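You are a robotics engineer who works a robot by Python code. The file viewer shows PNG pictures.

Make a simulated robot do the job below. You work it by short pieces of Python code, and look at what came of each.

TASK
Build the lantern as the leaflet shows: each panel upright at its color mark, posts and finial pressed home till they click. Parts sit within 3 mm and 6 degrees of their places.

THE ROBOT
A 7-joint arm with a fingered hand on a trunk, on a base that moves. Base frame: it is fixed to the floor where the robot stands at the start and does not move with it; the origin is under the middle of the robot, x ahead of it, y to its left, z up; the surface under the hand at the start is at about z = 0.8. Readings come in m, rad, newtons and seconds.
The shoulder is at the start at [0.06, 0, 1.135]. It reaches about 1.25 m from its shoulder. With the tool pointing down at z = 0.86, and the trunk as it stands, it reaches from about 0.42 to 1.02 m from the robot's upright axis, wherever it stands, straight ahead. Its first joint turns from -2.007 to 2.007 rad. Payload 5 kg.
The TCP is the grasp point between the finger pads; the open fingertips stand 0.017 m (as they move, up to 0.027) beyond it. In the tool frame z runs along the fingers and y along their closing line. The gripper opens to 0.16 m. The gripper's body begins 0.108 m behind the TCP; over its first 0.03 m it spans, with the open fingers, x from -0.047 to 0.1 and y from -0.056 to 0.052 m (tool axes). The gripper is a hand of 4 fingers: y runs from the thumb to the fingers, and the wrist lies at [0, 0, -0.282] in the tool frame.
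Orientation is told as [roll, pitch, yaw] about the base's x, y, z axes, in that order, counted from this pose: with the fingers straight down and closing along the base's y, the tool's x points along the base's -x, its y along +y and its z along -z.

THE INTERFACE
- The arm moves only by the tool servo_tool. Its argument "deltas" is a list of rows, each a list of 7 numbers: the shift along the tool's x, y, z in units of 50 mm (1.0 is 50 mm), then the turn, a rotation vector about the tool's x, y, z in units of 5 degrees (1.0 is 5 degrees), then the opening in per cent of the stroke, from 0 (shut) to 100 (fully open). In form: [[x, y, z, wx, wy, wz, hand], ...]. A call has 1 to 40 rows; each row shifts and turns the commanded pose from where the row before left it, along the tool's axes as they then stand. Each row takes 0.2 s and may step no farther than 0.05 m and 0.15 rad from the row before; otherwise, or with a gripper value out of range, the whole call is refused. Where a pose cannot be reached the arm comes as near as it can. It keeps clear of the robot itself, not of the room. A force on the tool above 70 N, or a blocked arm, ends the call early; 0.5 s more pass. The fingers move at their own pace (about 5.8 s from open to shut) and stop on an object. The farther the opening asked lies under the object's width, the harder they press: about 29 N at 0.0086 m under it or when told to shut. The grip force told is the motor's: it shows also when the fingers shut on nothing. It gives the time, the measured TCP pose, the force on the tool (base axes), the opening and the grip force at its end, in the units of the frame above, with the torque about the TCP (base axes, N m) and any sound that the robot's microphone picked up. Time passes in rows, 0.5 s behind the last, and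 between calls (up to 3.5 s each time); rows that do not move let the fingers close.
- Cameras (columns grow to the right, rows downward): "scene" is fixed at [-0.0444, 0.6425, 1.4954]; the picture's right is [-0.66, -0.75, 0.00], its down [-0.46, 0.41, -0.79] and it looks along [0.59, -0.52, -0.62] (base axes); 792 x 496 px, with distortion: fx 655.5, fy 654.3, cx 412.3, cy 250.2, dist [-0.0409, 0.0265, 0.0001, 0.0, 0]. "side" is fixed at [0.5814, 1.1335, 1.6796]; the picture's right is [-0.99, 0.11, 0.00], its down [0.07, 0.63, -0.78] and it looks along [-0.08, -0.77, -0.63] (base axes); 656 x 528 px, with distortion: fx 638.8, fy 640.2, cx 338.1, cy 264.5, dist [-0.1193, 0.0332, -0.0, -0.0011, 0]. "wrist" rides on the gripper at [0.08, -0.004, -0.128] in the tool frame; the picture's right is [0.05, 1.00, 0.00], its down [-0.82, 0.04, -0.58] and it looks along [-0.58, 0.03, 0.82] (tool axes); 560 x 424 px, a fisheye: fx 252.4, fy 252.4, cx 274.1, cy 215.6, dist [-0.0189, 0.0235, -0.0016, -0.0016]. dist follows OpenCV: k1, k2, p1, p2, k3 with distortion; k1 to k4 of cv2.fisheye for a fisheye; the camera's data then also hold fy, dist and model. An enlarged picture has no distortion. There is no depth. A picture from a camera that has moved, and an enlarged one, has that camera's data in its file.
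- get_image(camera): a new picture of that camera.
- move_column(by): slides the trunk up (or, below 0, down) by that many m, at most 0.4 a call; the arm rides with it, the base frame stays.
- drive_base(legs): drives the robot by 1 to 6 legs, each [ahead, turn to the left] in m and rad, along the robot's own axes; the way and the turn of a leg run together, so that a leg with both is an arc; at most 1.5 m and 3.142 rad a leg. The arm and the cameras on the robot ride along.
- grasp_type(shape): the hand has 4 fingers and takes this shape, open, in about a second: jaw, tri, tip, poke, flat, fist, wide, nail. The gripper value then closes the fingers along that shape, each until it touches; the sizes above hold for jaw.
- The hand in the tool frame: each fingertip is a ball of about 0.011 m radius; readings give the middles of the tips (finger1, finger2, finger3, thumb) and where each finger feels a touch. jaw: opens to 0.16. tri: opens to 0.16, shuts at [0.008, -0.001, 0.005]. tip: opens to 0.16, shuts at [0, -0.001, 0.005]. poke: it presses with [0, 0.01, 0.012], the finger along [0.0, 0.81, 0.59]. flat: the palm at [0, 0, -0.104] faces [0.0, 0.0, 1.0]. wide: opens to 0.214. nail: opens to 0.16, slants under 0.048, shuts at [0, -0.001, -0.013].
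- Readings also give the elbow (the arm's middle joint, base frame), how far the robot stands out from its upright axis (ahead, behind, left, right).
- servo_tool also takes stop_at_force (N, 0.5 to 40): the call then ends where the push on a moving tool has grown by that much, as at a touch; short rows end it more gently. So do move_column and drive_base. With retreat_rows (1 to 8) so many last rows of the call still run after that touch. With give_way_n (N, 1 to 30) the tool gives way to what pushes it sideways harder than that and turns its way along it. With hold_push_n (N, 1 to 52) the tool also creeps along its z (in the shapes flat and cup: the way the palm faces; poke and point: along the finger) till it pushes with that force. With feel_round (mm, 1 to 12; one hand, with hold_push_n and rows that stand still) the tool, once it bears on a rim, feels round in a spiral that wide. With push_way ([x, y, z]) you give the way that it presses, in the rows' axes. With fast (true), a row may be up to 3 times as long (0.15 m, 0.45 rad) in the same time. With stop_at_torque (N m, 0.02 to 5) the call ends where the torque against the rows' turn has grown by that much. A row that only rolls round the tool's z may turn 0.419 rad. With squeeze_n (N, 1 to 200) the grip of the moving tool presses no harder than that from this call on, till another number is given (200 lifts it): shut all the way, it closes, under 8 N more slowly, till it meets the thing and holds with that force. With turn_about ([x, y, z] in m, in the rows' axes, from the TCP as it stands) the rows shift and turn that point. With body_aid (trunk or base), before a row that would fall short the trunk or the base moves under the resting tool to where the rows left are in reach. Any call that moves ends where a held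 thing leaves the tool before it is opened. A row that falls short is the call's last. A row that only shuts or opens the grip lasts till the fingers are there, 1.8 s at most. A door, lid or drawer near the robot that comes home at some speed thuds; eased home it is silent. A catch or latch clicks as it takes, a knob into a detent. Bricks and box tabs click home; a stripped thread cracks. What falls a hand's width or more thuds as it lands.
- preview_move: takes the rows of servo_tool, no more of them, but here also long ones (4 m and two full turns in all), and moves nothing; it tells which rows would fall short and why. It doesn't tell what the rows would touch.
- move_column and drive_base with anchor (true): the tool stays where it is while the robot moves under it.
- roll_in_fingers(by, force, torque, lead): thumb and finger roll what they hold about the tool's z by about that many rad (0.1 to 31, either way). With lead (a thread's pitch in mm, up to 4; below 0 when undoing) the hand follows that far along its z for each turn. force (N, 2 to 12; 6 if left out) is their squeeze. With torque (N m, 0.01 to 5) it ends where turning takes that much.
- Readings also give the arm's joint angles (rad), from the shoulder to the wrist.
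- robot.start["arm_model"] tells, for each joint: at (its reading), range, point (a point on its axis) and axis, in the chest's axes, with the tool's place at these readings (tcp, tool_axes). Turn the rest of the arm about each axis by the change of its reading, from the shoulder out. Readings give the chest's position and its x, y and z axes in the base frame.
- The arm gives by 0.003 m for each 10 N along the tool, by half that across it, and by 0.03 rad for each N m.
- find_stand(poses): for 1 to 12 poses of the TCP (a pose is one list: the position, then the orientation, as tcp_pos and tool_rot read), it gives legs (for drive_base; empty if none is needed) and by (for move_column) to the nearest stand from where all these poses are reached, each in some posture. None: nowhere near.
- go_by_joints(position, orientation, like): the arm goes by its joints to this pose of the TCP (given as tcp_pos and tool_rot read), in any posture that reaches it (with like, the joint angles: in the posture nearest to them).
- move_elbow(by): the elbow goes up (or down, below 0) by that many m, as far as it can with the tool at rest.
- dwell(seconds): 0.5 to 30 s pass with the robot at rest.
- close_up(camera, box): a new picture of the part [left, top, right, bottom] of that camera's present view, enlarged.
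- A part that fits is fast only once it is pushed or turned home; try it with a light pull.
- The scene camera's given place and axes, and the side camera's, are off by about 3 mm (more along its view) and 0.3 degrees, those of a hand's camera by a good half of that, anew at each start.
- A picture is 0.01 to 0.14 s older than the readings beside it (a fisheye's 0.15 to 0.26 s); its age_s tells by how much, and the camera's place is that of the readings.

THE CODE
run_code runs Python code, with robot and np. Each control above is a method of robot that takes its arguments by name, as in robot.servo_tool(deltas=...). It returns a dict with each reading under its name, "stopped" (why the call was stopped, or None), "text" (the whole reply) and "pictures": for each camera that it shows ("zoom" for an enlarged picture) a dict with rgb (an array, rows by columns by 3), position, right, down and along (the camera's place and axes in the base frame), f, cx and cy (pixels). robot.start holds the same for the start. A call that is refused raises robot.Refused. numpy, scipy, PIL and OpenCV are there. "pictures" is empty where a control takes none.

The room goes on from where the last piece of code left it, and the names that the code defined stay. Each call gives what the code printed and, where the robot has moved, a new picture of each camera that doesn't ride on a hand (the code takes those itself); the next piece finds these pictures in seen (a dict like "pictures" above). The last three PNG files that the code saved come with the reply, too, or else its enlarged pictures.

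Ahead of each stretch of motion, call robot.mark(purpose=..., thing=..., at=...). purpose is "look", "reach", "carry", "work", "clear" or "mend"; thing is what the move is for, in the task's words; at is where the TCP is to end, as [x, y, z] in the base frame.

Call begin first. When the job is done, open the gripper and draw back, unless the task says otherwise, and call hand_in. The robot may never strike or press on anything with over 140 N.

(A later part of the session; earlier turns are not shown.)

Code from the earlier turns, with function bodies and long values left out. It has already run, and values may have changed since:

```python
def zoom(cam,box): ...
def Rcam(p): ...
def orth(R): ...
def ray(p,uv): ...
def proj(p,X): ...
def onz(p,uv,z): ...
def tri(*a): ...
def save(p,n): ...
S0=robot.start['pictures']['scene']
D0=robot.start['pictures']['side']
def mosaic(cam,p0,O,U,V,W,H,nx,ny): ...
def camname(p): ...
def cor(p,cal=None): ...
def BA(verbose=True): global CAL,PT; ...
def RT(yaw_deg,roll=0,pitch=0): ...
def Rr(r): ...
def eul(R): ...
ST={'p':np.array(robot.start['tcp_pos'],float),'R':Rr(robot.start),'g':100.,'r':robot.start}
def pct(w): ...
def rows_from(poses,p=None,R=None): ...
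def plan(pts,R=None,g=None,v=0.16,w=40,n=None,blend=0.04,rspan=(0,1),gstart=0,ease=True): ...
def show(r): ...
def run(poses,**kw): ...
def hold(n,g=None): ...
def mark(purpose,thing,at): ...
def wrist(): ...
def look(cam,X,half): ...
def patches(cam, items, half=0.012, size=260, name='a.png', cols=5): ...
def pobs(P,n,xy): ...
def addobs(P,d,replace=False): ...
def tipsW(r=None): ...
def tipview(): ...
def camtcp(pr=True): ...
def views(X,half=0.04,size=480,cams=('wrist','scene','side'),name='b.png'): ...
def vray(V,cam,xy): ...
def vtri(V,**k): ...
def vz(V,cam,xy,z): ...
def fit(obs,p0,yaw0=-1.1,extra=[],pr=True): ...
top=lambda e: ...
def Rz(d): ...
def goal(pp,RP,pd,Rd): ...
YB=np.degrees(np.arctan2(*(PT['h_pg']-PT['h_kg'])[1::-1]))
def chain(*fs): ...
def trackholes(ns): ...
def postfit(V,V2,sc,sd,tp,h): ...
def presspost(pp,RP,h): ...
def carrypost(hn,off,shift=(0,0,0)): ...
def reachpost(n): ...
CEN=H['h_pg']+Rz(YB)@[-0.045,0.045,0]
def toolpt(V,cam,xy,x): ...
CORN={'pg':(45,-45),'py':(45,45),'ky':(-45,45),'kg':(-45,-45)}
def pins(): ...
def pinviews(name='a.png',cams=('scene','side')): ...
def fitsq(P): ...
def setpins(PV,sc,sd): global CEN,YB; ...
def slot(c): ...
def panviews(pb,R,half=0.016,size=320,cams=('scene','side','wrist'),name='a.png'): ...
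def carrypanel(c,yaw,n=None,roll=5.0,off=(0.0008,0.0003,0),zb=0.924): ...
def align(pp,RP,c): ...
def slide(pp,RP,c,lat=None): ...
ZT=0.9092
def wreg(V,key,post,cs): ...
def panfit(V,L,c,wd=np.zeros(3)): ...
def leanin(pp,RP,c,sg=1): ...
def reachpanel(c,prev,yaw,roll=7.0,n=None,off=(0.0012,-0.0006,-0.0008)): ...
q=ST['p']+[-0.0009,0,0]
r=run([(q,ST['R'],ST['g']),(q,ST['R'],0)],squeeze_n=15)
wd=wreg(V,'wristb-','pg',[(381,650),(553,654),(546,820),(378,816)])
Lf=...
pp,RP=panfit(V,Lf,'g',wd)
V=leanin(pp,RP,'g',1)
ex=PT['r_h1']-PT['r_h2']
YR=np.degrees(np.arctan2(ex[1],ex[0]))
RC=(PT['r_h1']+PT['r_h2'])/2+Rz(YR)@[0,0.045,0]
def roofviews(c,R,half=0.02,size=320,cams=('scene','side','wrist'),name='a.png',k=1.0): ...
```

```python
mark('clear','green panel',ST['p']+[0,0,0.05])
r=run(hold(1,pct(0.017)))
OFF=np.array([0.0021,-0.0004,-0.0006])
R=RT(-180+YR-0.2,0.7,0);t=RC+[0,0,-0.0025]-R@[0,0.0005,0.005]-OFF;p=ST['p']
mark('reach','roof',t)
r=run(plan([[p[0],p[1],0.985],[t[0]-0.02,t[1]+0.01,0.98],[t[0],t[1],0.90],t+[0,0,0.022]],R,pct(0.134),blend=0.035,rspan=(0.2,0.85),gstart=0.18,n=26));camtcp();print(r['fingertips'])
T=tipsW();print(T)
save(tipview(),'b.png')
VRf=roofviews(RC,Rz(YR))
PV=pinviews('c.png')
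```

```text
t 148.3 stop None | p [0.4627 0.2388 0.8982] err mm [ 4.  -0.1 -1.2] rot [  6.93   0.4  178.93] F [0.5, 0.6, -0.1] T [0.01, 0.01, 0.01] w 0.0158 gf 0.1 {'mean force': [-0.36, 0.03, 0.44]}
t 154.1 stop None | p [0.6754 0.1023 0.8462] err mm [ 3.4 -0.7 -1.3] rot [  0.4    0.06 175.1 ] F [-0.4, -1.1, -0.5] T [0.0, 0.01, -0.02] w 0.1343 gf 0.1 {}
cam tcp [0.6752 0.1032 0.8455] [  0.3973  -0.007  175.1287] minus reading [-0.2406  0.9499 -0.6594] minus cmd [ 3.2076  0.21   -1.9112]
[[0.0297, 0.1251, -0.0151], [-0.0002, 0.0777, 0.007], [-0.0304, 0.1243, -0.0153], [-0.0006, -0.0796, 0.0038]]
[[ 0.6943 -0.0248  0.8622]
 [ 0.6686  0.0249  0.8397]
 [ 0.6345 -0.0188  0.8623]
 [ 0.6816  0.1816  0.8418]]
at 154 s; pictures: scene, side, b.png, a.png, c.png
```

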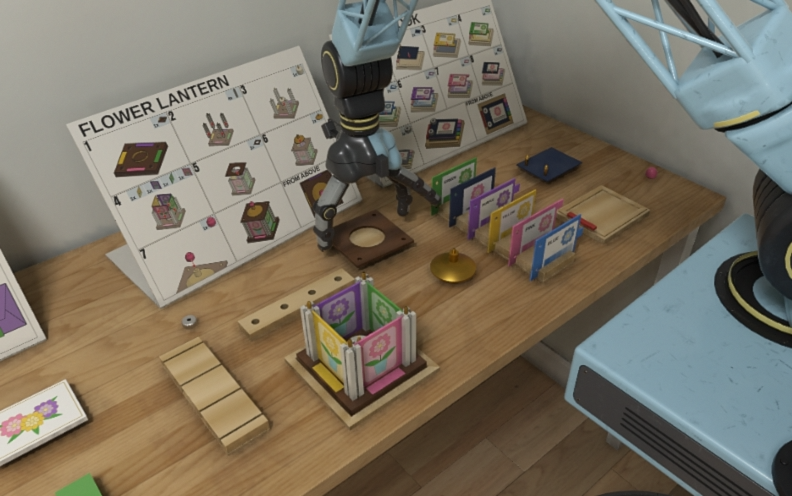

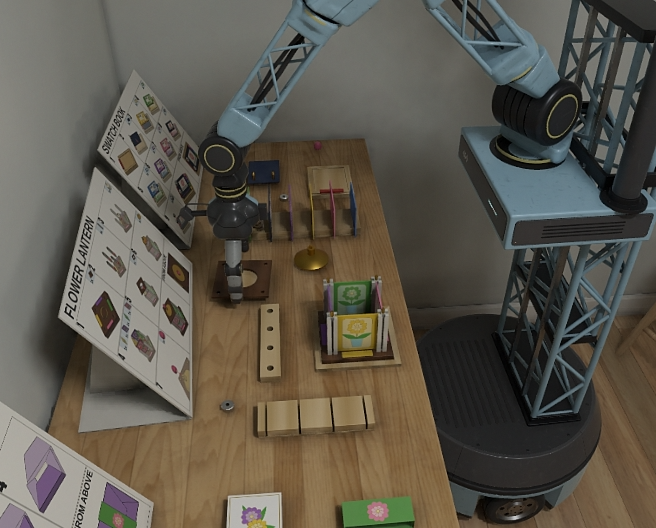

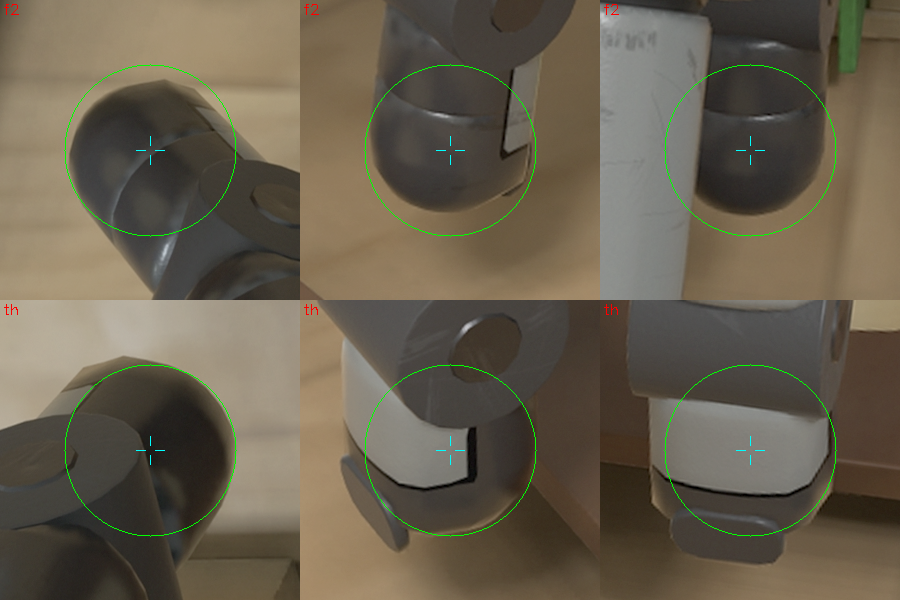

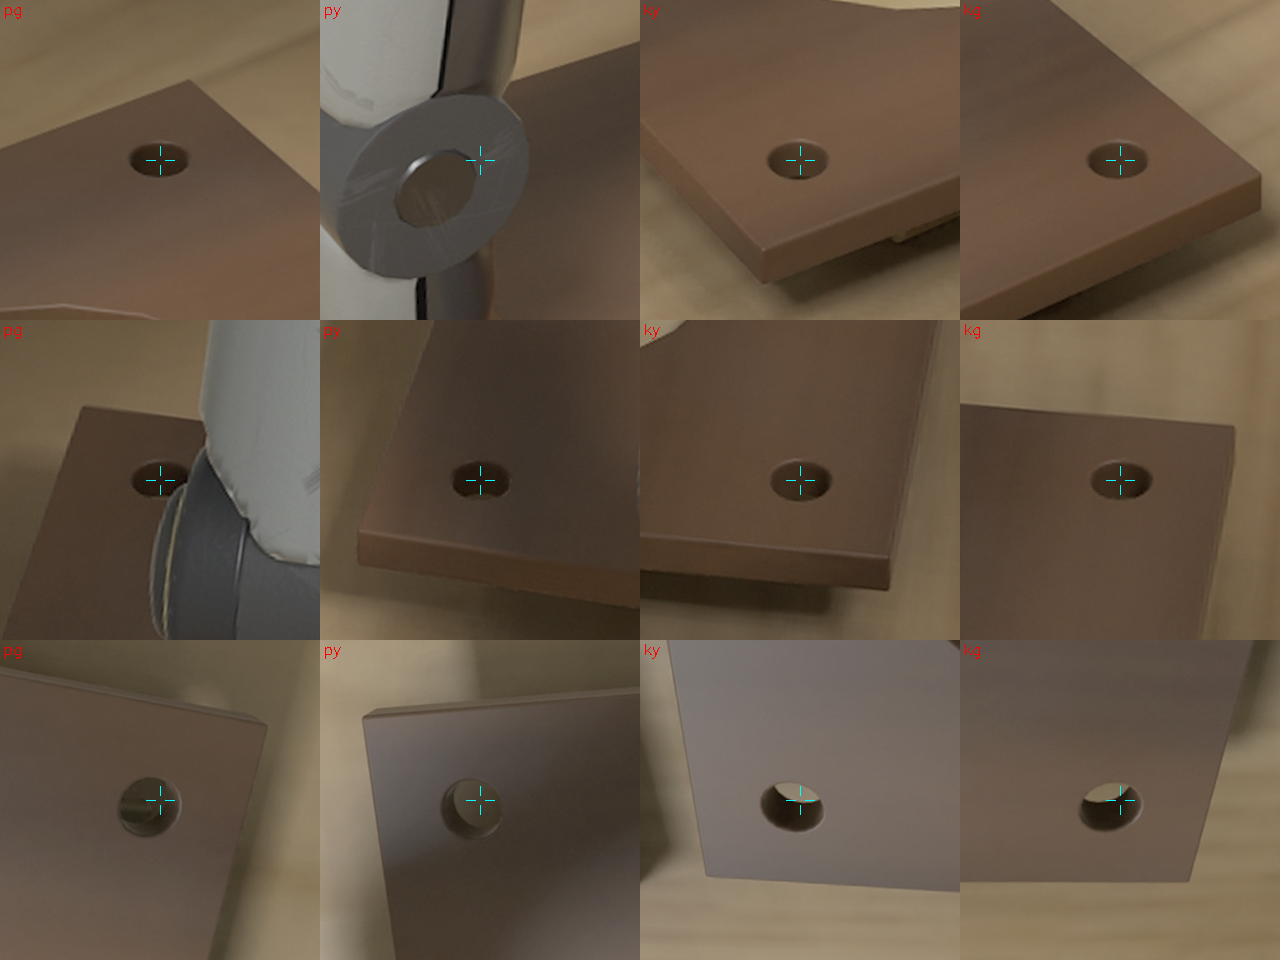

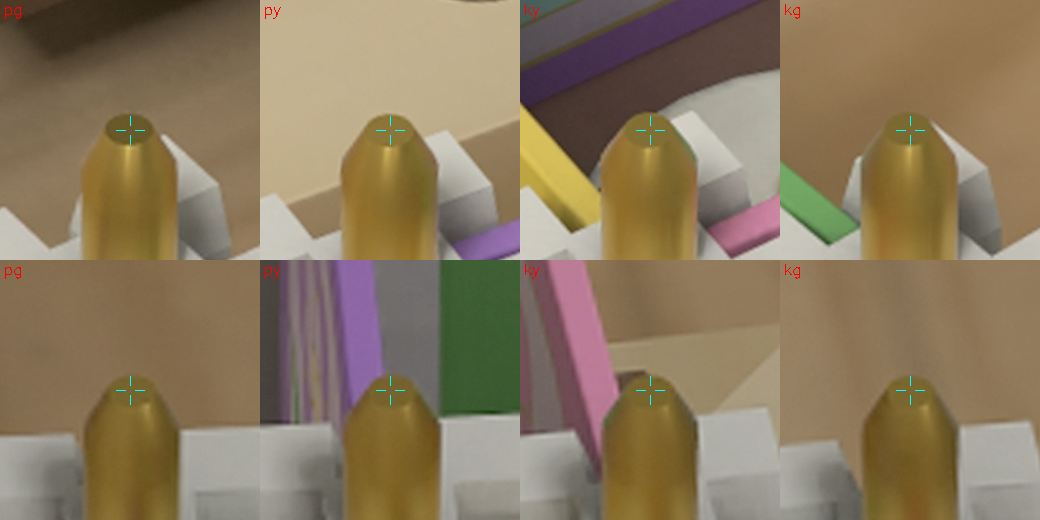

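```python
print(onz(cor(S0),(433,215),0.806),onz(cor(D0),(249,241),0.806))
V=views([0.65,-0.04,0.85],0.06)
```

```text
[ 0.6611 -0.0416  0.806 ] [ 0.6624 -0.0463  0.806 ]
at 154 s; pictures: b.png
```

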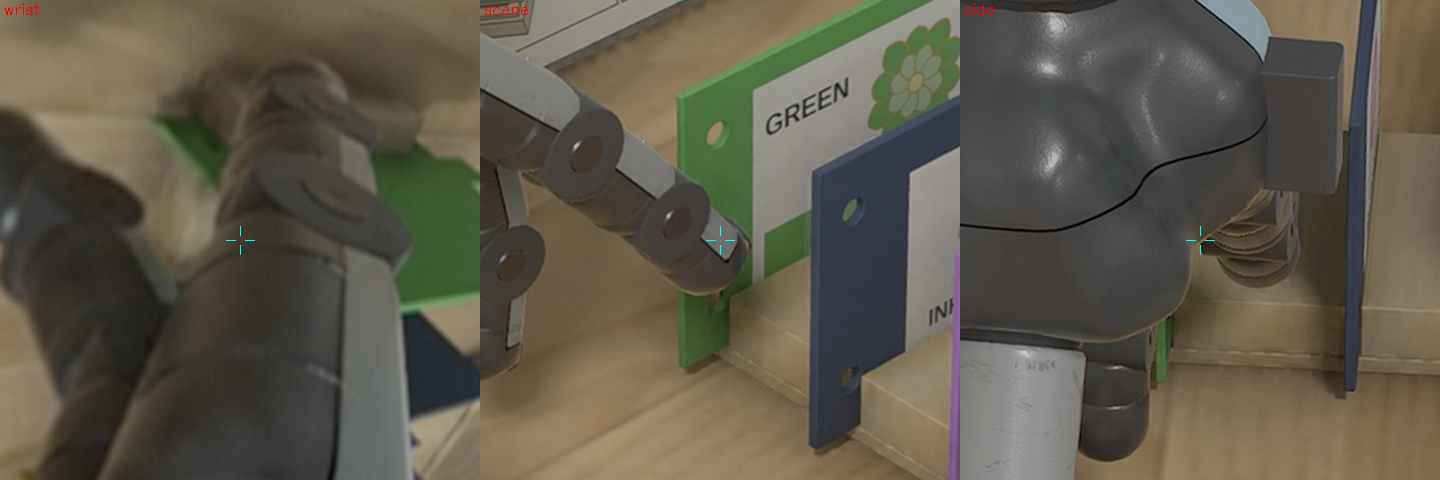

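```python
q=ST['p']+[-0.0013,-0.0008,-0.0212]
r=run(plan([q],RT(-180+YR-0.1,1.0,0),pct(0.127),n=3));camtcp();print(tipsW())
r=run(hold(1,pct(0.10)),squeeze_n=16);camtcp();print(r['fingertips'],tipsW())
save(tipview(),'b.png')
VRf=roofviews(RC,Rz(YR))
```

```text
t 155.3 stop None | p [0.6726 0.1019 0.8258] err mm [ 1.9 -0.3 -0.5] rot [  1.15   0.11 174.98] F [0.4, 0.1, 0.3] T [0.0, -0.01, 0.0] w 0.1256 gf 0.1 {}
cam tcp [0.6748 0.1012 0.8255] [  1.1604   0.1915 175.1222] minus reading [ 2.1569 -0.6779 -0.2604] minus cmd [ 4.1051 -1.0178 -0.7122]
[[ 0.6918 -0.0214  0.8403]
 [ 0.6663  0.0289  0.8205]
 [ 0.6321 -0.0192  0.8428]
 [ 0.6789  0.1769  0.8205]]
t 156.6 stop None | p [0.672  0.1019 0.8255] err mm [ 1.3 -0.3 -0.8] rot [  1.03   0.17 174.98] F [-0.5, 1.1, 0.9] T [0.05, -0.05, -0.01] w 0.11 gf 15.7 {'mean force': [0.14, -0.18, 0.72], 'touch': [None, [0.0, 0.0555, 0.0063], None, [0.0, -0.0603, 0.0054]]}
cam tcp [0.6736 0.1025 0.8263] [  0.9567   0.2577 175.1732] minus reading [1.6429 0.5917 0.8247] minus cmd [2.991  0.2518 0.0729]
[[0.0306, 0.1121, -0.004], [-0.0003, 0.0641, 0.0068], [-0.0297, 0.1115, -0.0051], [0.0003, -0.0688, 0.0056]] [[ 0.6927 -0.0124  0.8316]
 [ 0.6661  0.038   0.8199]
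 [ 0.6326 -0.0065  0.8325]
 [ 0.6783  0.1703  0.8187]]
at 157 s; pictures: scene, side, b.png, a.png
```

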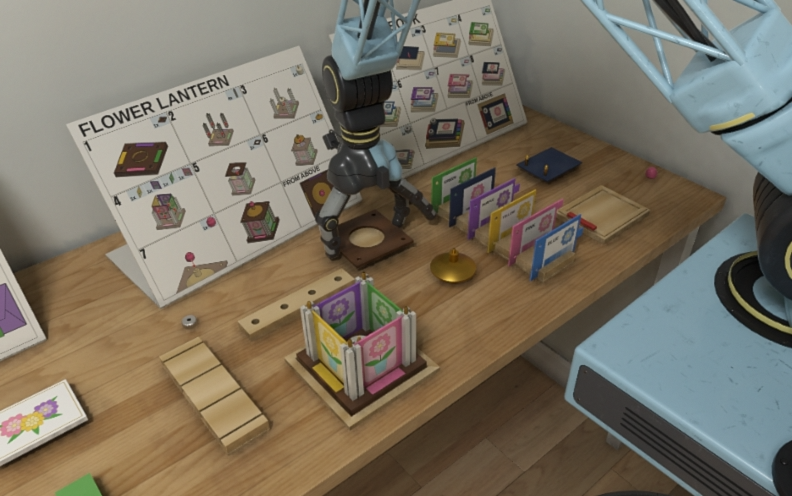

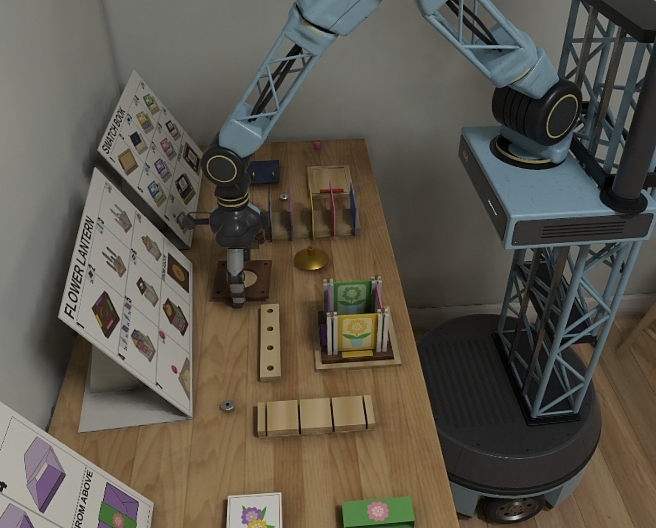

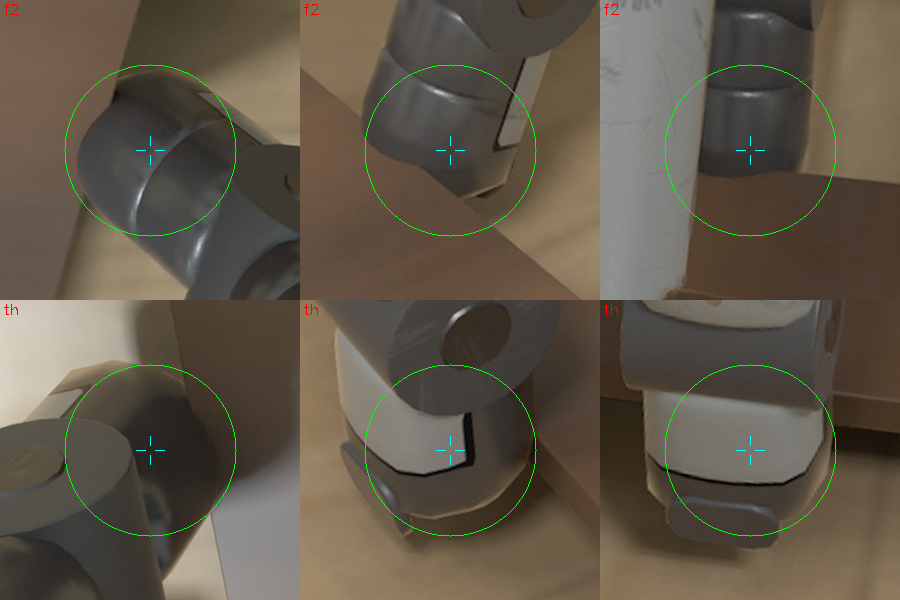

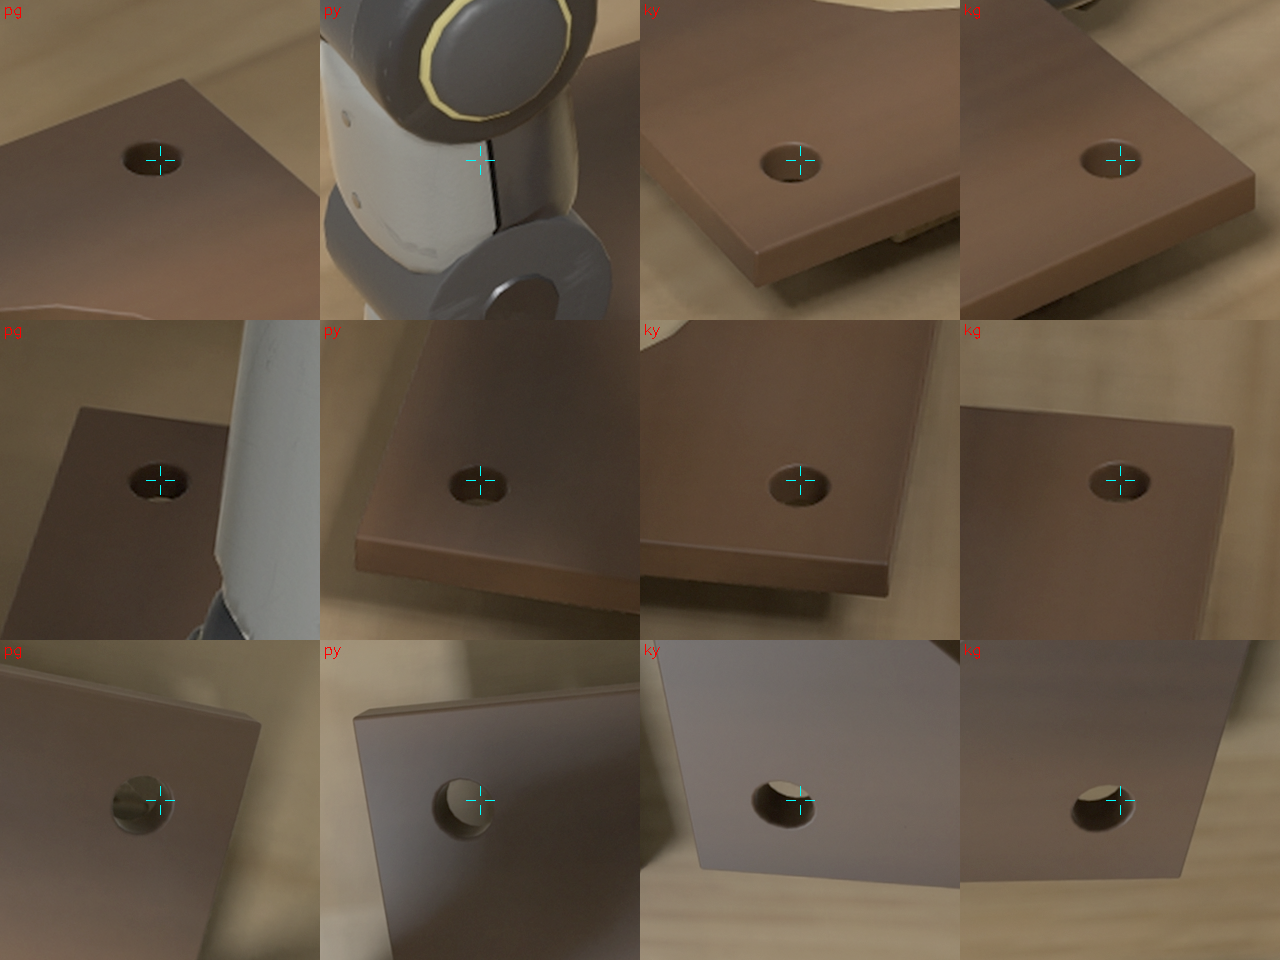

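```python
q,Q=goal(RC+[0.0002,0.0008,0],Rz(YR),np.r_[CEN[:2],0.931],Rz(YB));p=ST['p']
mark('carry','roof',q-[0,0,0.017])
r=run(plan([[p[0],p[1]+0.004,0.965],[q[0],q[1],0.962],q],Q,blend=0.04,v=0.13,rspan=(0.3,0.85)));camtcp();print(r['fingertips'])
VRf=roofviews(np.r_[CEN[:2],0.931],Rz(YB))
```

```text
t 161.1 stop None | p [0.462  0.2845 0.9333] err mm [ 3.3  2.8 -1.6] rot [  1.15   0.   178.82] F [-0.3, 0.3, -0.6] T [0.0, 0.0, 0.03] w 0.1194 gf 15.5 {'touch': [None, [0.0003, 0.056, 0.0072], None, [0.0003, -0.0607, 0.0048]]}
cam tcp [0.4626 0.2847 0.9334] [  1.1107  -0.0629 178.83  ] minus reading [0.6439 0.1615 0.0898] minus cmd [ 3.9439  2.9208 -1.5037]
[[0.0297, 0.0977, 0.0037], [-0.0003, 0.0641, 0.0068], [-0.0297, 0.0985, 0.0028], [0.0001, -0.0702, 0.0048]]
at 161 s; pictures: scene, side, a.png
```

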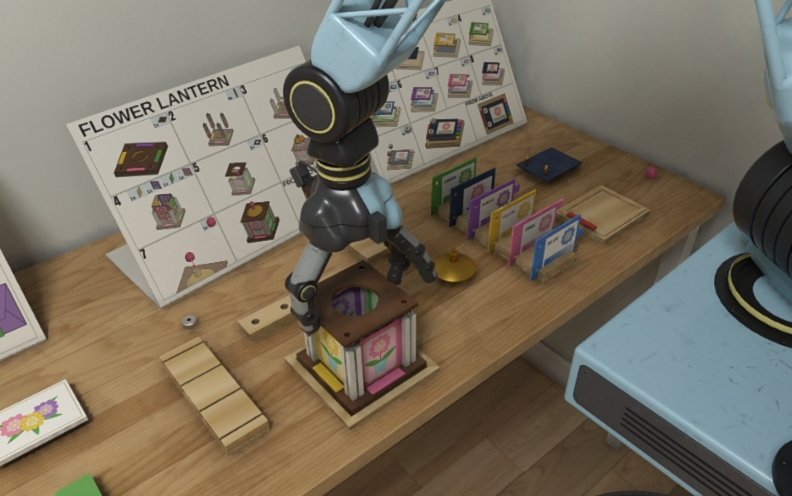

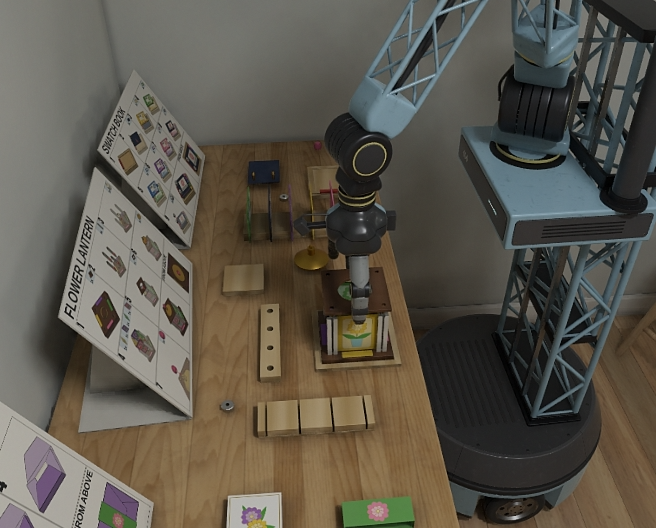

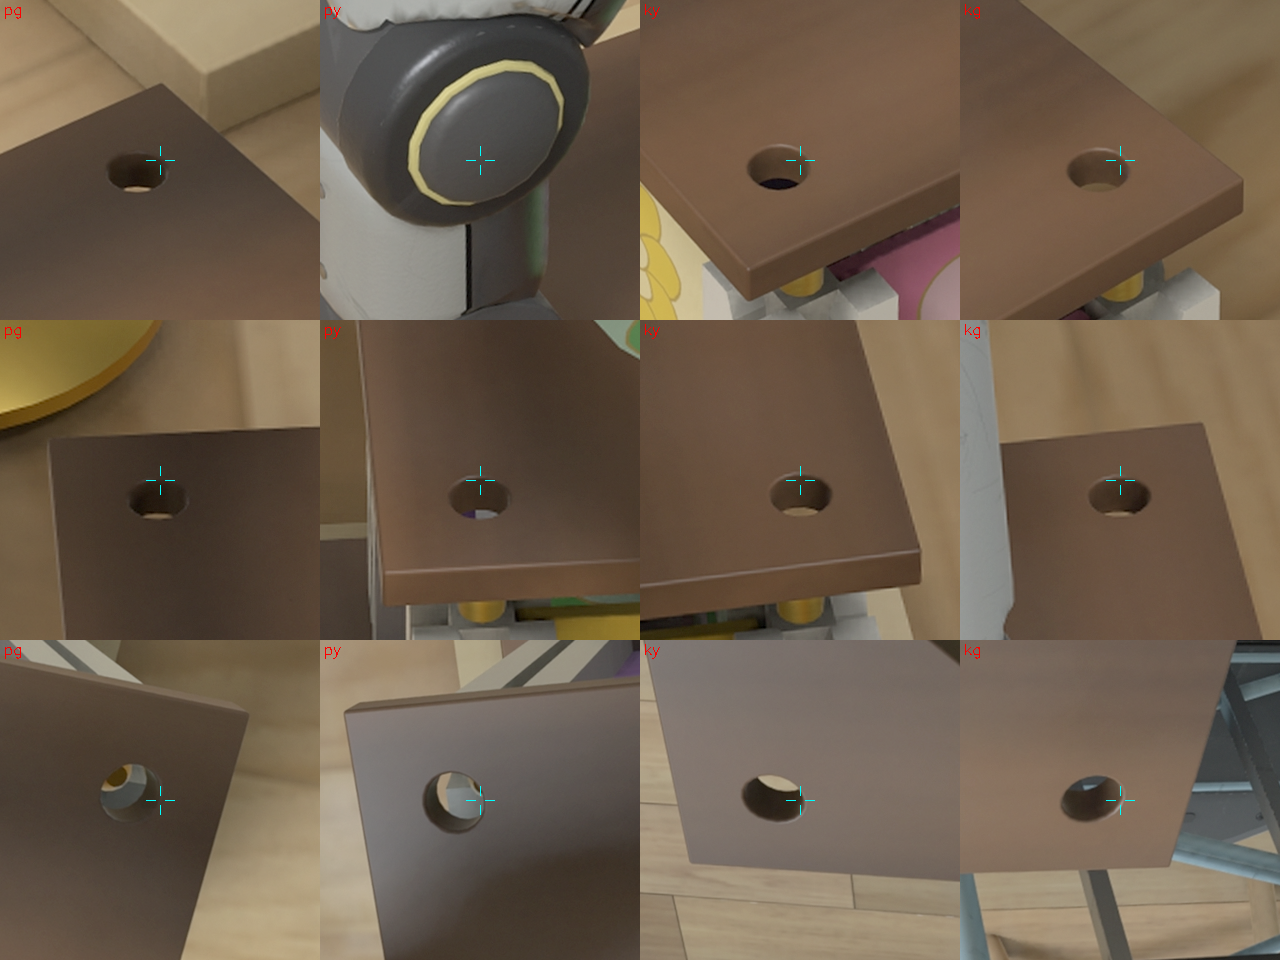

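```python
def rooffit(V,d):
    pp,RP=fit([(V,k,xy,CORN[k[-2:]]+(0,)) for k,xy in d.items()],np.r_[CEN[:2],0.93]);print('off mm',(pp[:2]-CEN[:2])*1000,'YB',YB);return pp,RP
pp,RP=rooffit(VRf,{'scenepg':(137,172),'sceneky':(779,167.5),'scenekg':(1098,169.5),'sidepg':(158,499),'sidepy':(480,497),'sideky':(801,494.5),'sidekg':(1119.5,496)})
q,Q=goal(pp,RP,np.r_[CEN[:2],0.9262],Rz(YB));print(q-ST['p'],eul(Q))
r=run(plan([q+[0,0,0.003],q],Q,n=3,blend=0.002));
VRf=roofviews(np.r_[CEN[:2],0.9262],Rz(YB))
```

```text
pos [0.4627 0.2857 0.9308] rot deg [ 0.2856  0.2044 -1.0165] extra [] res [0.18 0.13 0.16 0.09 0.12 0.12 0.11]
off mm [0.4469 3.0591] YB -1.140643667616569
[-0.0005 -0.003  -0.0046] [  1.2848   0.2055 178.6362]
t 162.0 stop None | p [0.462  0.2792 0.929 ] err mm [ 3.8  0.5 -1.3] rot [  1.49   0.23 178.88] F [0.6, -0.3, -1.0] T [-0.02, -0.02, -0.02] w 0.1194 gf 15.9 {'touch': [None, [0.0003, 0.0557, 0.0069], None, [0.0002, -0.0596, 0.004]]}
at 162 s; pictures: scene, side, a.png
```

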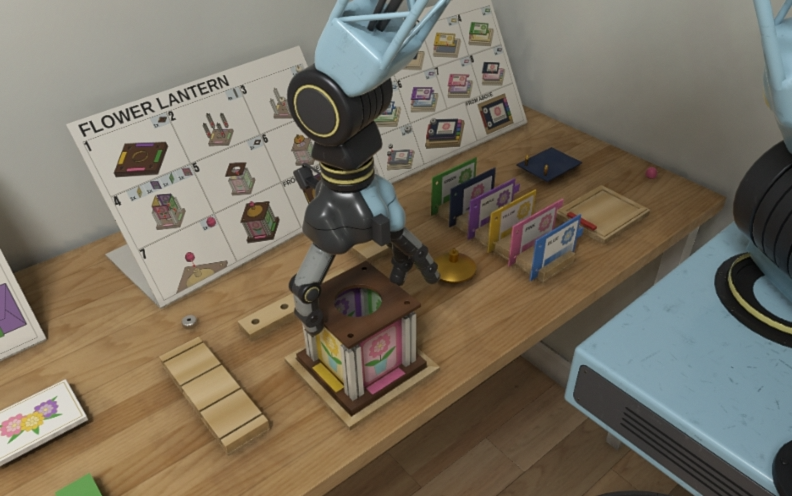

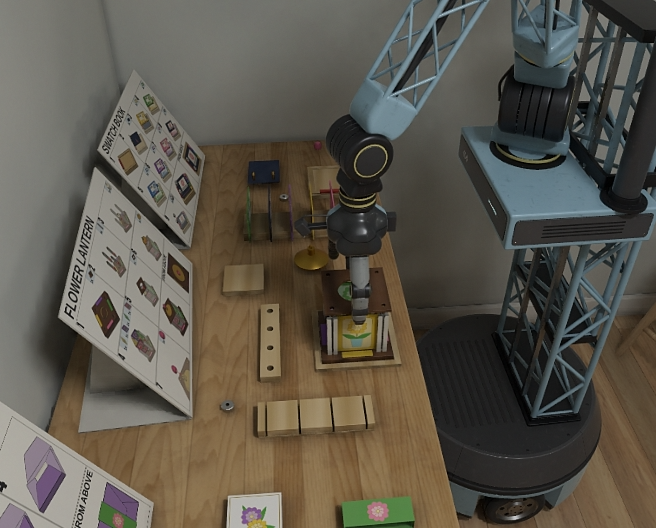

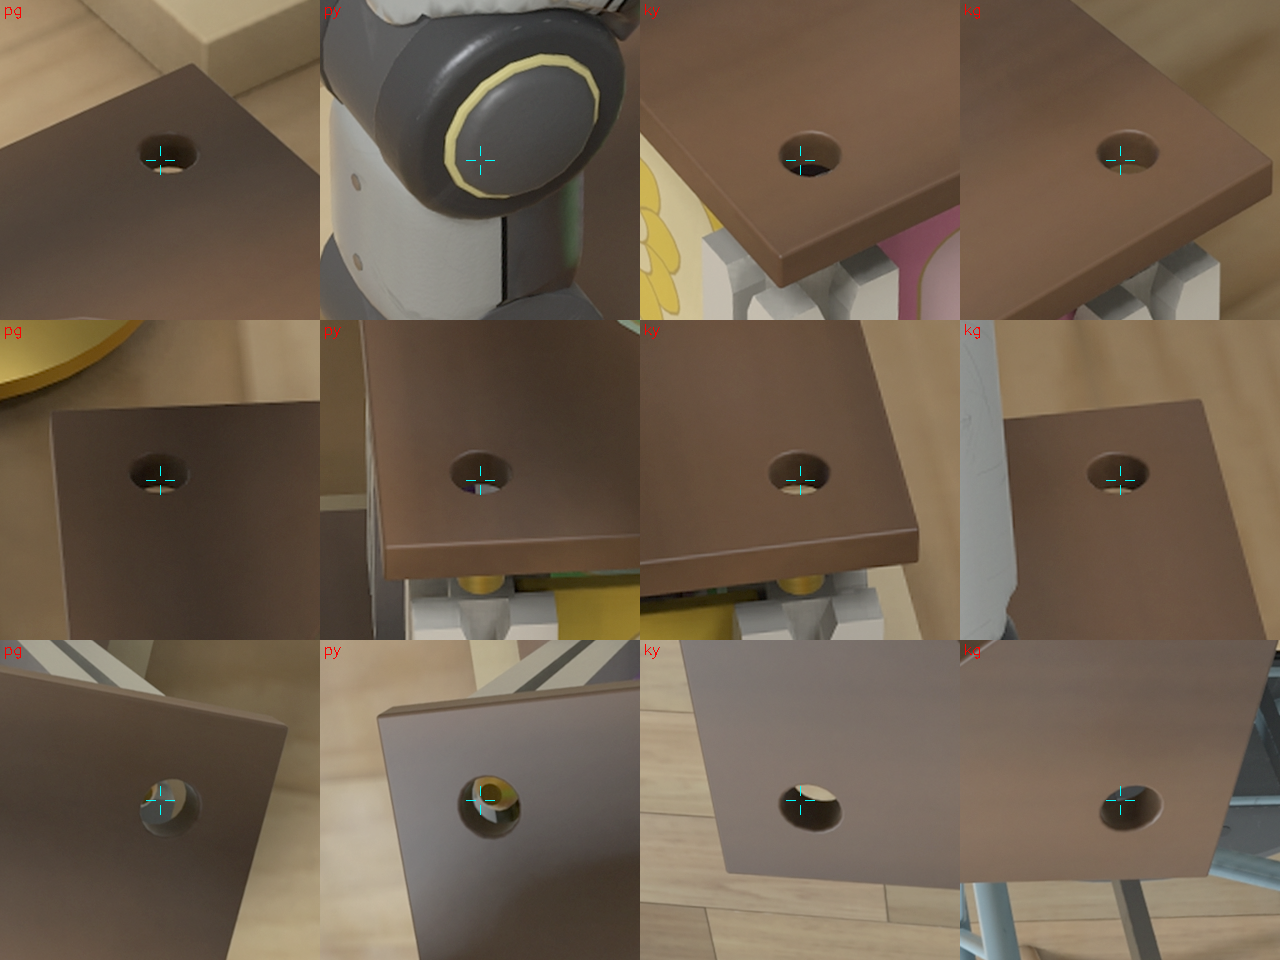

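```python
pp,RP=rooffit(VRf,{'scenepg':(168.5,153),'sceneky':(810,154),'scenekg':(1127,152),'sidepg':(159.5,473),'sidepy':(481,472),'sideky':(799,472.5),'sidekg':(1118,472.5)})
d=np.r_[CEN[:2]-pp[:2],0]*0.75;gap=pp[2]-(ZT+0.005);p=ST['p']+d
r=run([(p-[0,0,z],ST['R'],ST['g']) for z in [0.0005]+list(np.linspace(0.002,gap+0.0012,6))],stop_at_force=5)
if r['stopped']: ST['p']=np.r_[p[:2],r['tcp_pos'][2]+0.0008]
VRf=roofviews(np.r_[CEN[:2],ZT+0.005],Rz(YB))
```

```text
pos [0.4622 0.2814 0.9265] rot deg [-0.0564 -0.0215 -1.0395] extra [] res [0.2  0.16 0.18 0.16 0.1  0.13 0.14]
off mm [-0.0477 -1.2414] YB -1.140643667616569
t 164.1 stop stopped in row 7: the force on the tool changed by as much as was asked; the commanded pose now lies on the row's line, as far along as the tool got | p [0.4605 0.2804 0.9173] err mm [2.2 0.8 0.5] rot [  1.38   0.23 178.88] F [0.1, 0.0, 1.1] T [0.05, 0.0, 0.01] w 0.1194 gf 15.7 {'touch': [None, [-0.0002, 0.0559, 0.0069], None, [0.0004, -0.0598, 0.0058]]}
at 164 s; pictures: scene, side, a.png
```

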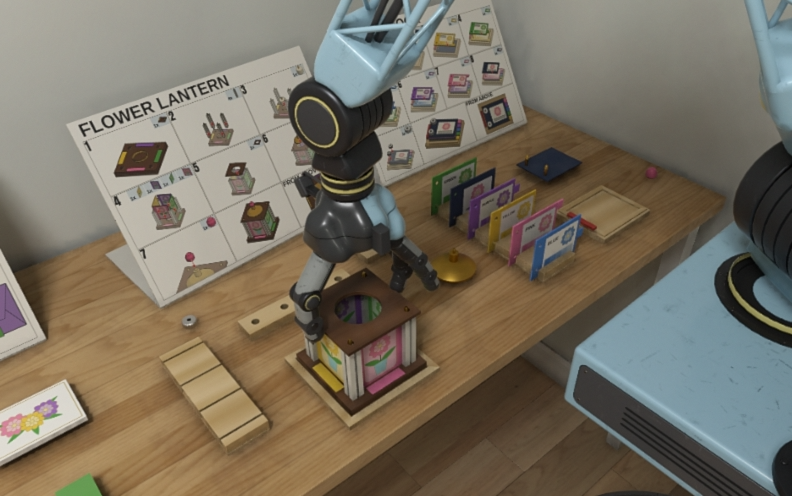

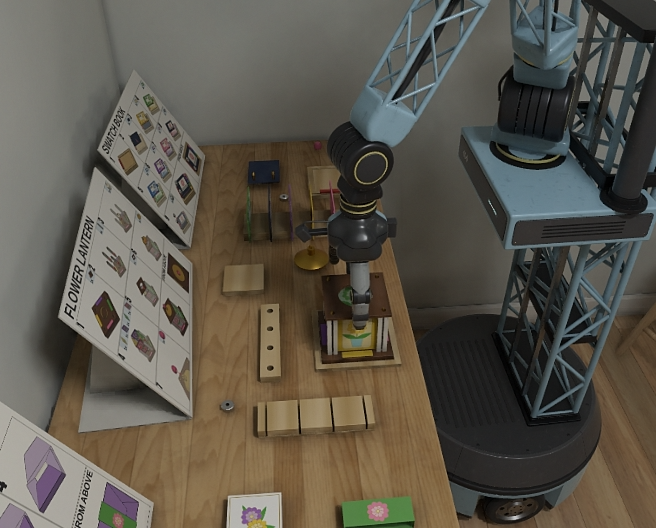

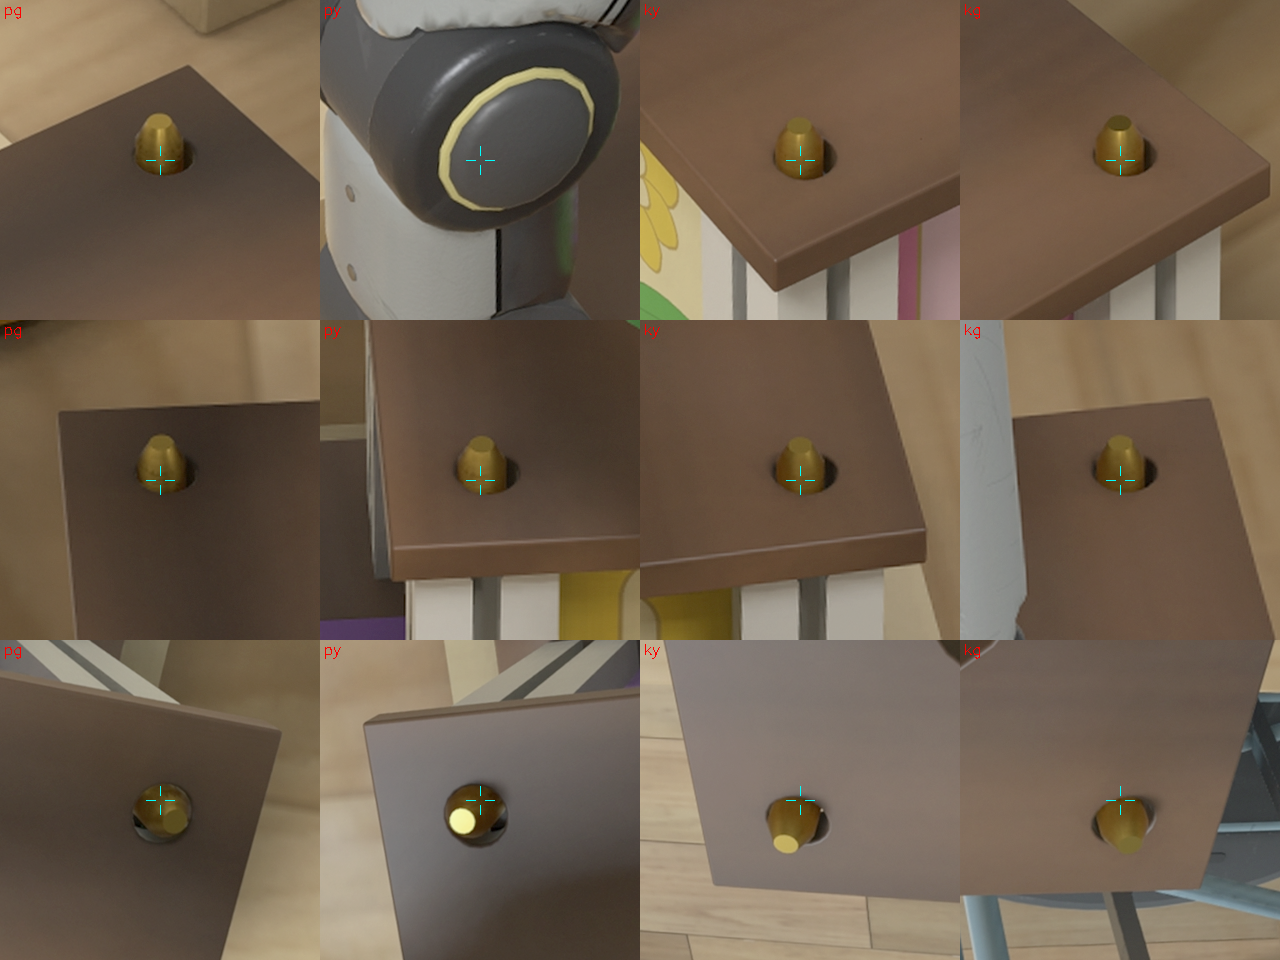

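```python
mark('clear','roof',ST['p']+[0,0,0.05])
r=run(hold(1,pct(0.128)))
OFF=np.array([0.003,0.0005,-0.001])
R=RT(-91,3.0,0);t=np.r_[PT['cap_pin'][:2],0.8357]-R@[0,0.0,0.005]-OFF;p=ST['p']
mark('reach','cap',t)
r=run(plan([[p[0],p[1],0.99],[t[0],t[1]+0.01,0.975],[t[0],t[1],0.90],t+[0,0,0.018]],R,pct(0.029),blend=0.035,rspan=(0.18,0.72),gstart=0.15,n=26));camtcp();print(r['fingertips'],tipsW())
V=views(np.r_[PT['cap_pin'][:2],0.845],0.04)
VRf=roofviews(np.r_[CEN[:2],0.9155],Rz(YB),cams=('scene','side'))
```

```text
t 165.5 stop None | p [0.4605 0.2805 0.9171] err mm [ 2.2  0.9 -1. ] rot [  1.49   0.23 178.88] F [-0.3, -0.5, 0.7] T [-0.02, 0.01, -0.01] w 0.1332 gf 0.1 {'mean force': [-0.01, -0.01, 0.31]}
t 171.2 stop None | p [0.5259 0.0406 0.8583] err mm [ 3.   1.4 -1.4] rot [  3.27  -0.06 -91.04] F [0.1, -0.6, -0.1] T [-0.03, 0.0, -0.03] w 0.0291 gf 0.0 {}
cam tcp [0.5261 0.0388 0.8594] [  3.2864  -0.061  -91.0208] minus reading [ 0.2022 -1.825   1.1255] minus cmd [ 3.2432 -0.4497 -0.2677]
[[0.0302, 0.1238, -0.0137], [-0.0005, 0.0241, 0.0059], [-0.0302, 0.1244, -0.015], [-0.0001, -0.0281, 0.0035]] [[0.6492 0.0686 0.879 ]
 [0.5503 0.0397 0.8538]
 [0.6487 0.0082 0.8804]
 [0.498  0.041  0.8532]]
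at 171 s; pictures: scene, side, b.png, a.png
```

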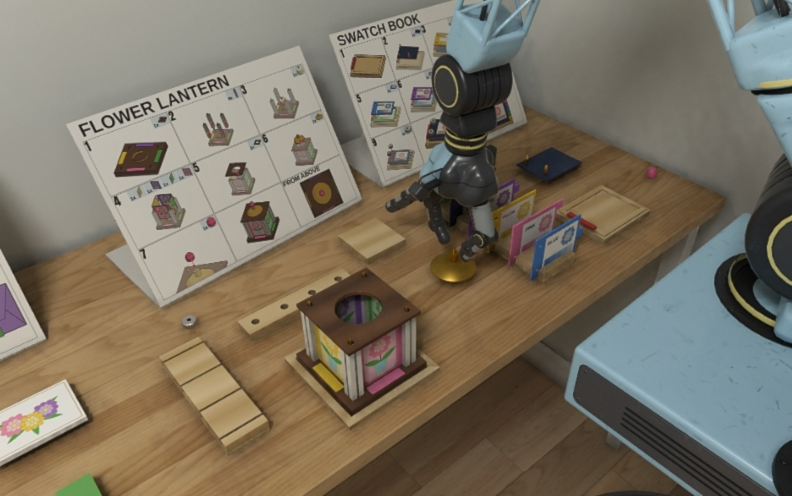

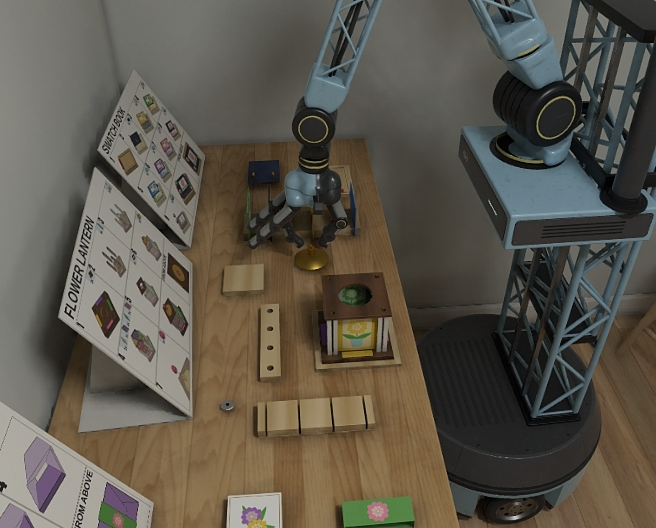

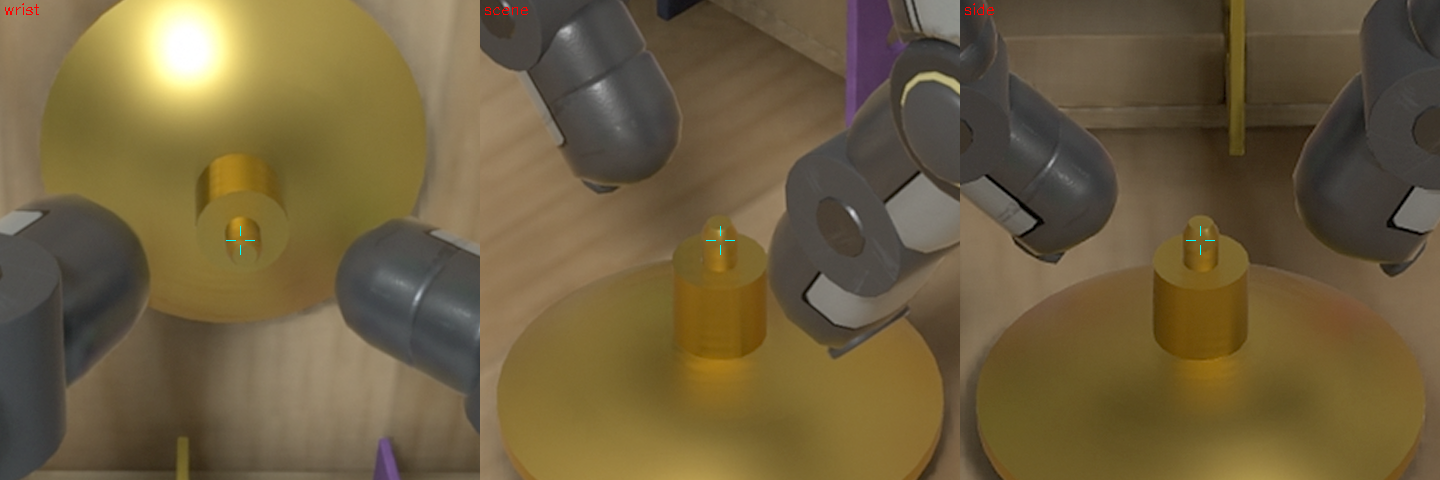

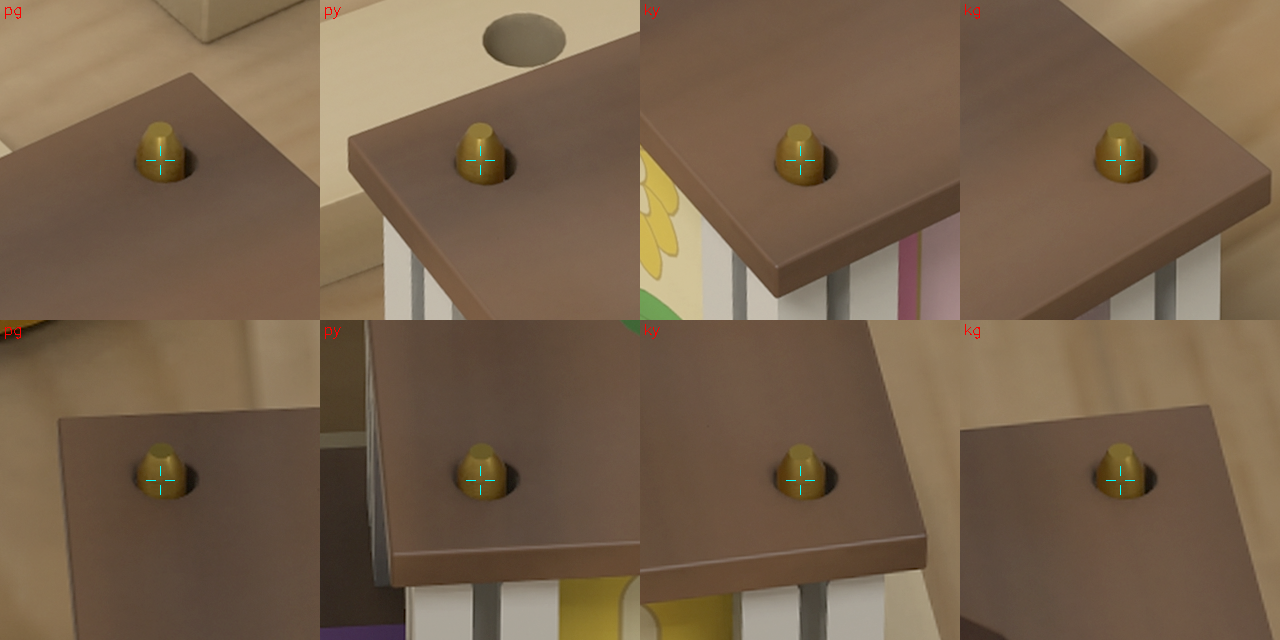

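```python
print(vtri(V,scene=(620,125),side=(1058,191)),vtri(V,scene=(719,262),side=(1201,262)))
q=ST['p']+[0.0008,0.0,-0.018]
r=run(plan([q],g=pct(0.024),n=3));camtcp();print(tipsW())
V=views(np.r_[PT['cap_pin'][:2],0.835],0.04,name='a.png')
r=run(hold(1,0),squeeze_n=15);camtcp();print(r['fingertips'])
V=views(np.r_[PT['cap_pin'][:2],0.825],0.045)
```

```text
(array([0.5497, 0.0393, 0.8562]), [0.0002829469321600672, 0.0002829469321601411]) (array([0.526 , 0.0401, 0.8407]), [1.6024547305961464e-05, 1.602454730610686e-05])
t 172.3 stop None | p [0.5268 0.0406 0.8426] err mm [3.1 1.4 0.9] rot [  3.27  -0.06 -91.04] F [0.2, -0.1, 0.1] T [-0.03, 0.0, -0.04] w 0.0229 gf 0.0 {}
cam tcp [0.5272 0.0406 0.8415] [  3.3341   0.1306 -91.036 ] minus reading [ 0.3948 -0.0026 -1.1333] minus cmd [ 3.5357  1.3727 -0.2264]
[[0.6487 0.0677 0.8623]
 [0.5497 0.0396 0.8375]
 [0.6471 0.0085 0.8615]
 [0.5026 0.0415 0.8372]]
t 173.9 stop None | p [0.5269 0.0407 0.8422] err mm [3.2 1.5 0.5] rot [  3.27  -0.06 -91.04] F [1.5, 0.0, -0.1] T [-0.01, 0.02, -0.01] w 0.0118 gf 14.7 {'mean force': [-0.22, -0.17, 0.16], 'touch': [None, [-0.0004, 0.0083, 0.005], None, [0.0009, -0.0081, 0.0039]]}
cam tcp [0.5273 0.0407 0.8411] [  3.325    0.1409 -91.0472] minus reading [ 0.3594  0.0188 -1.1495] minus cmd [ 3.6003  1.4941 -0.6426]
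[[0.0301, 0.1088, -0.0037], [0.0002, 0.0149, 0.0059], [-0.0296, 0.1066, -0.0011], [-0.0002, -0.0179, 0.0043]]
at 174 s; pictures: scene, side, a.png, b.png
```

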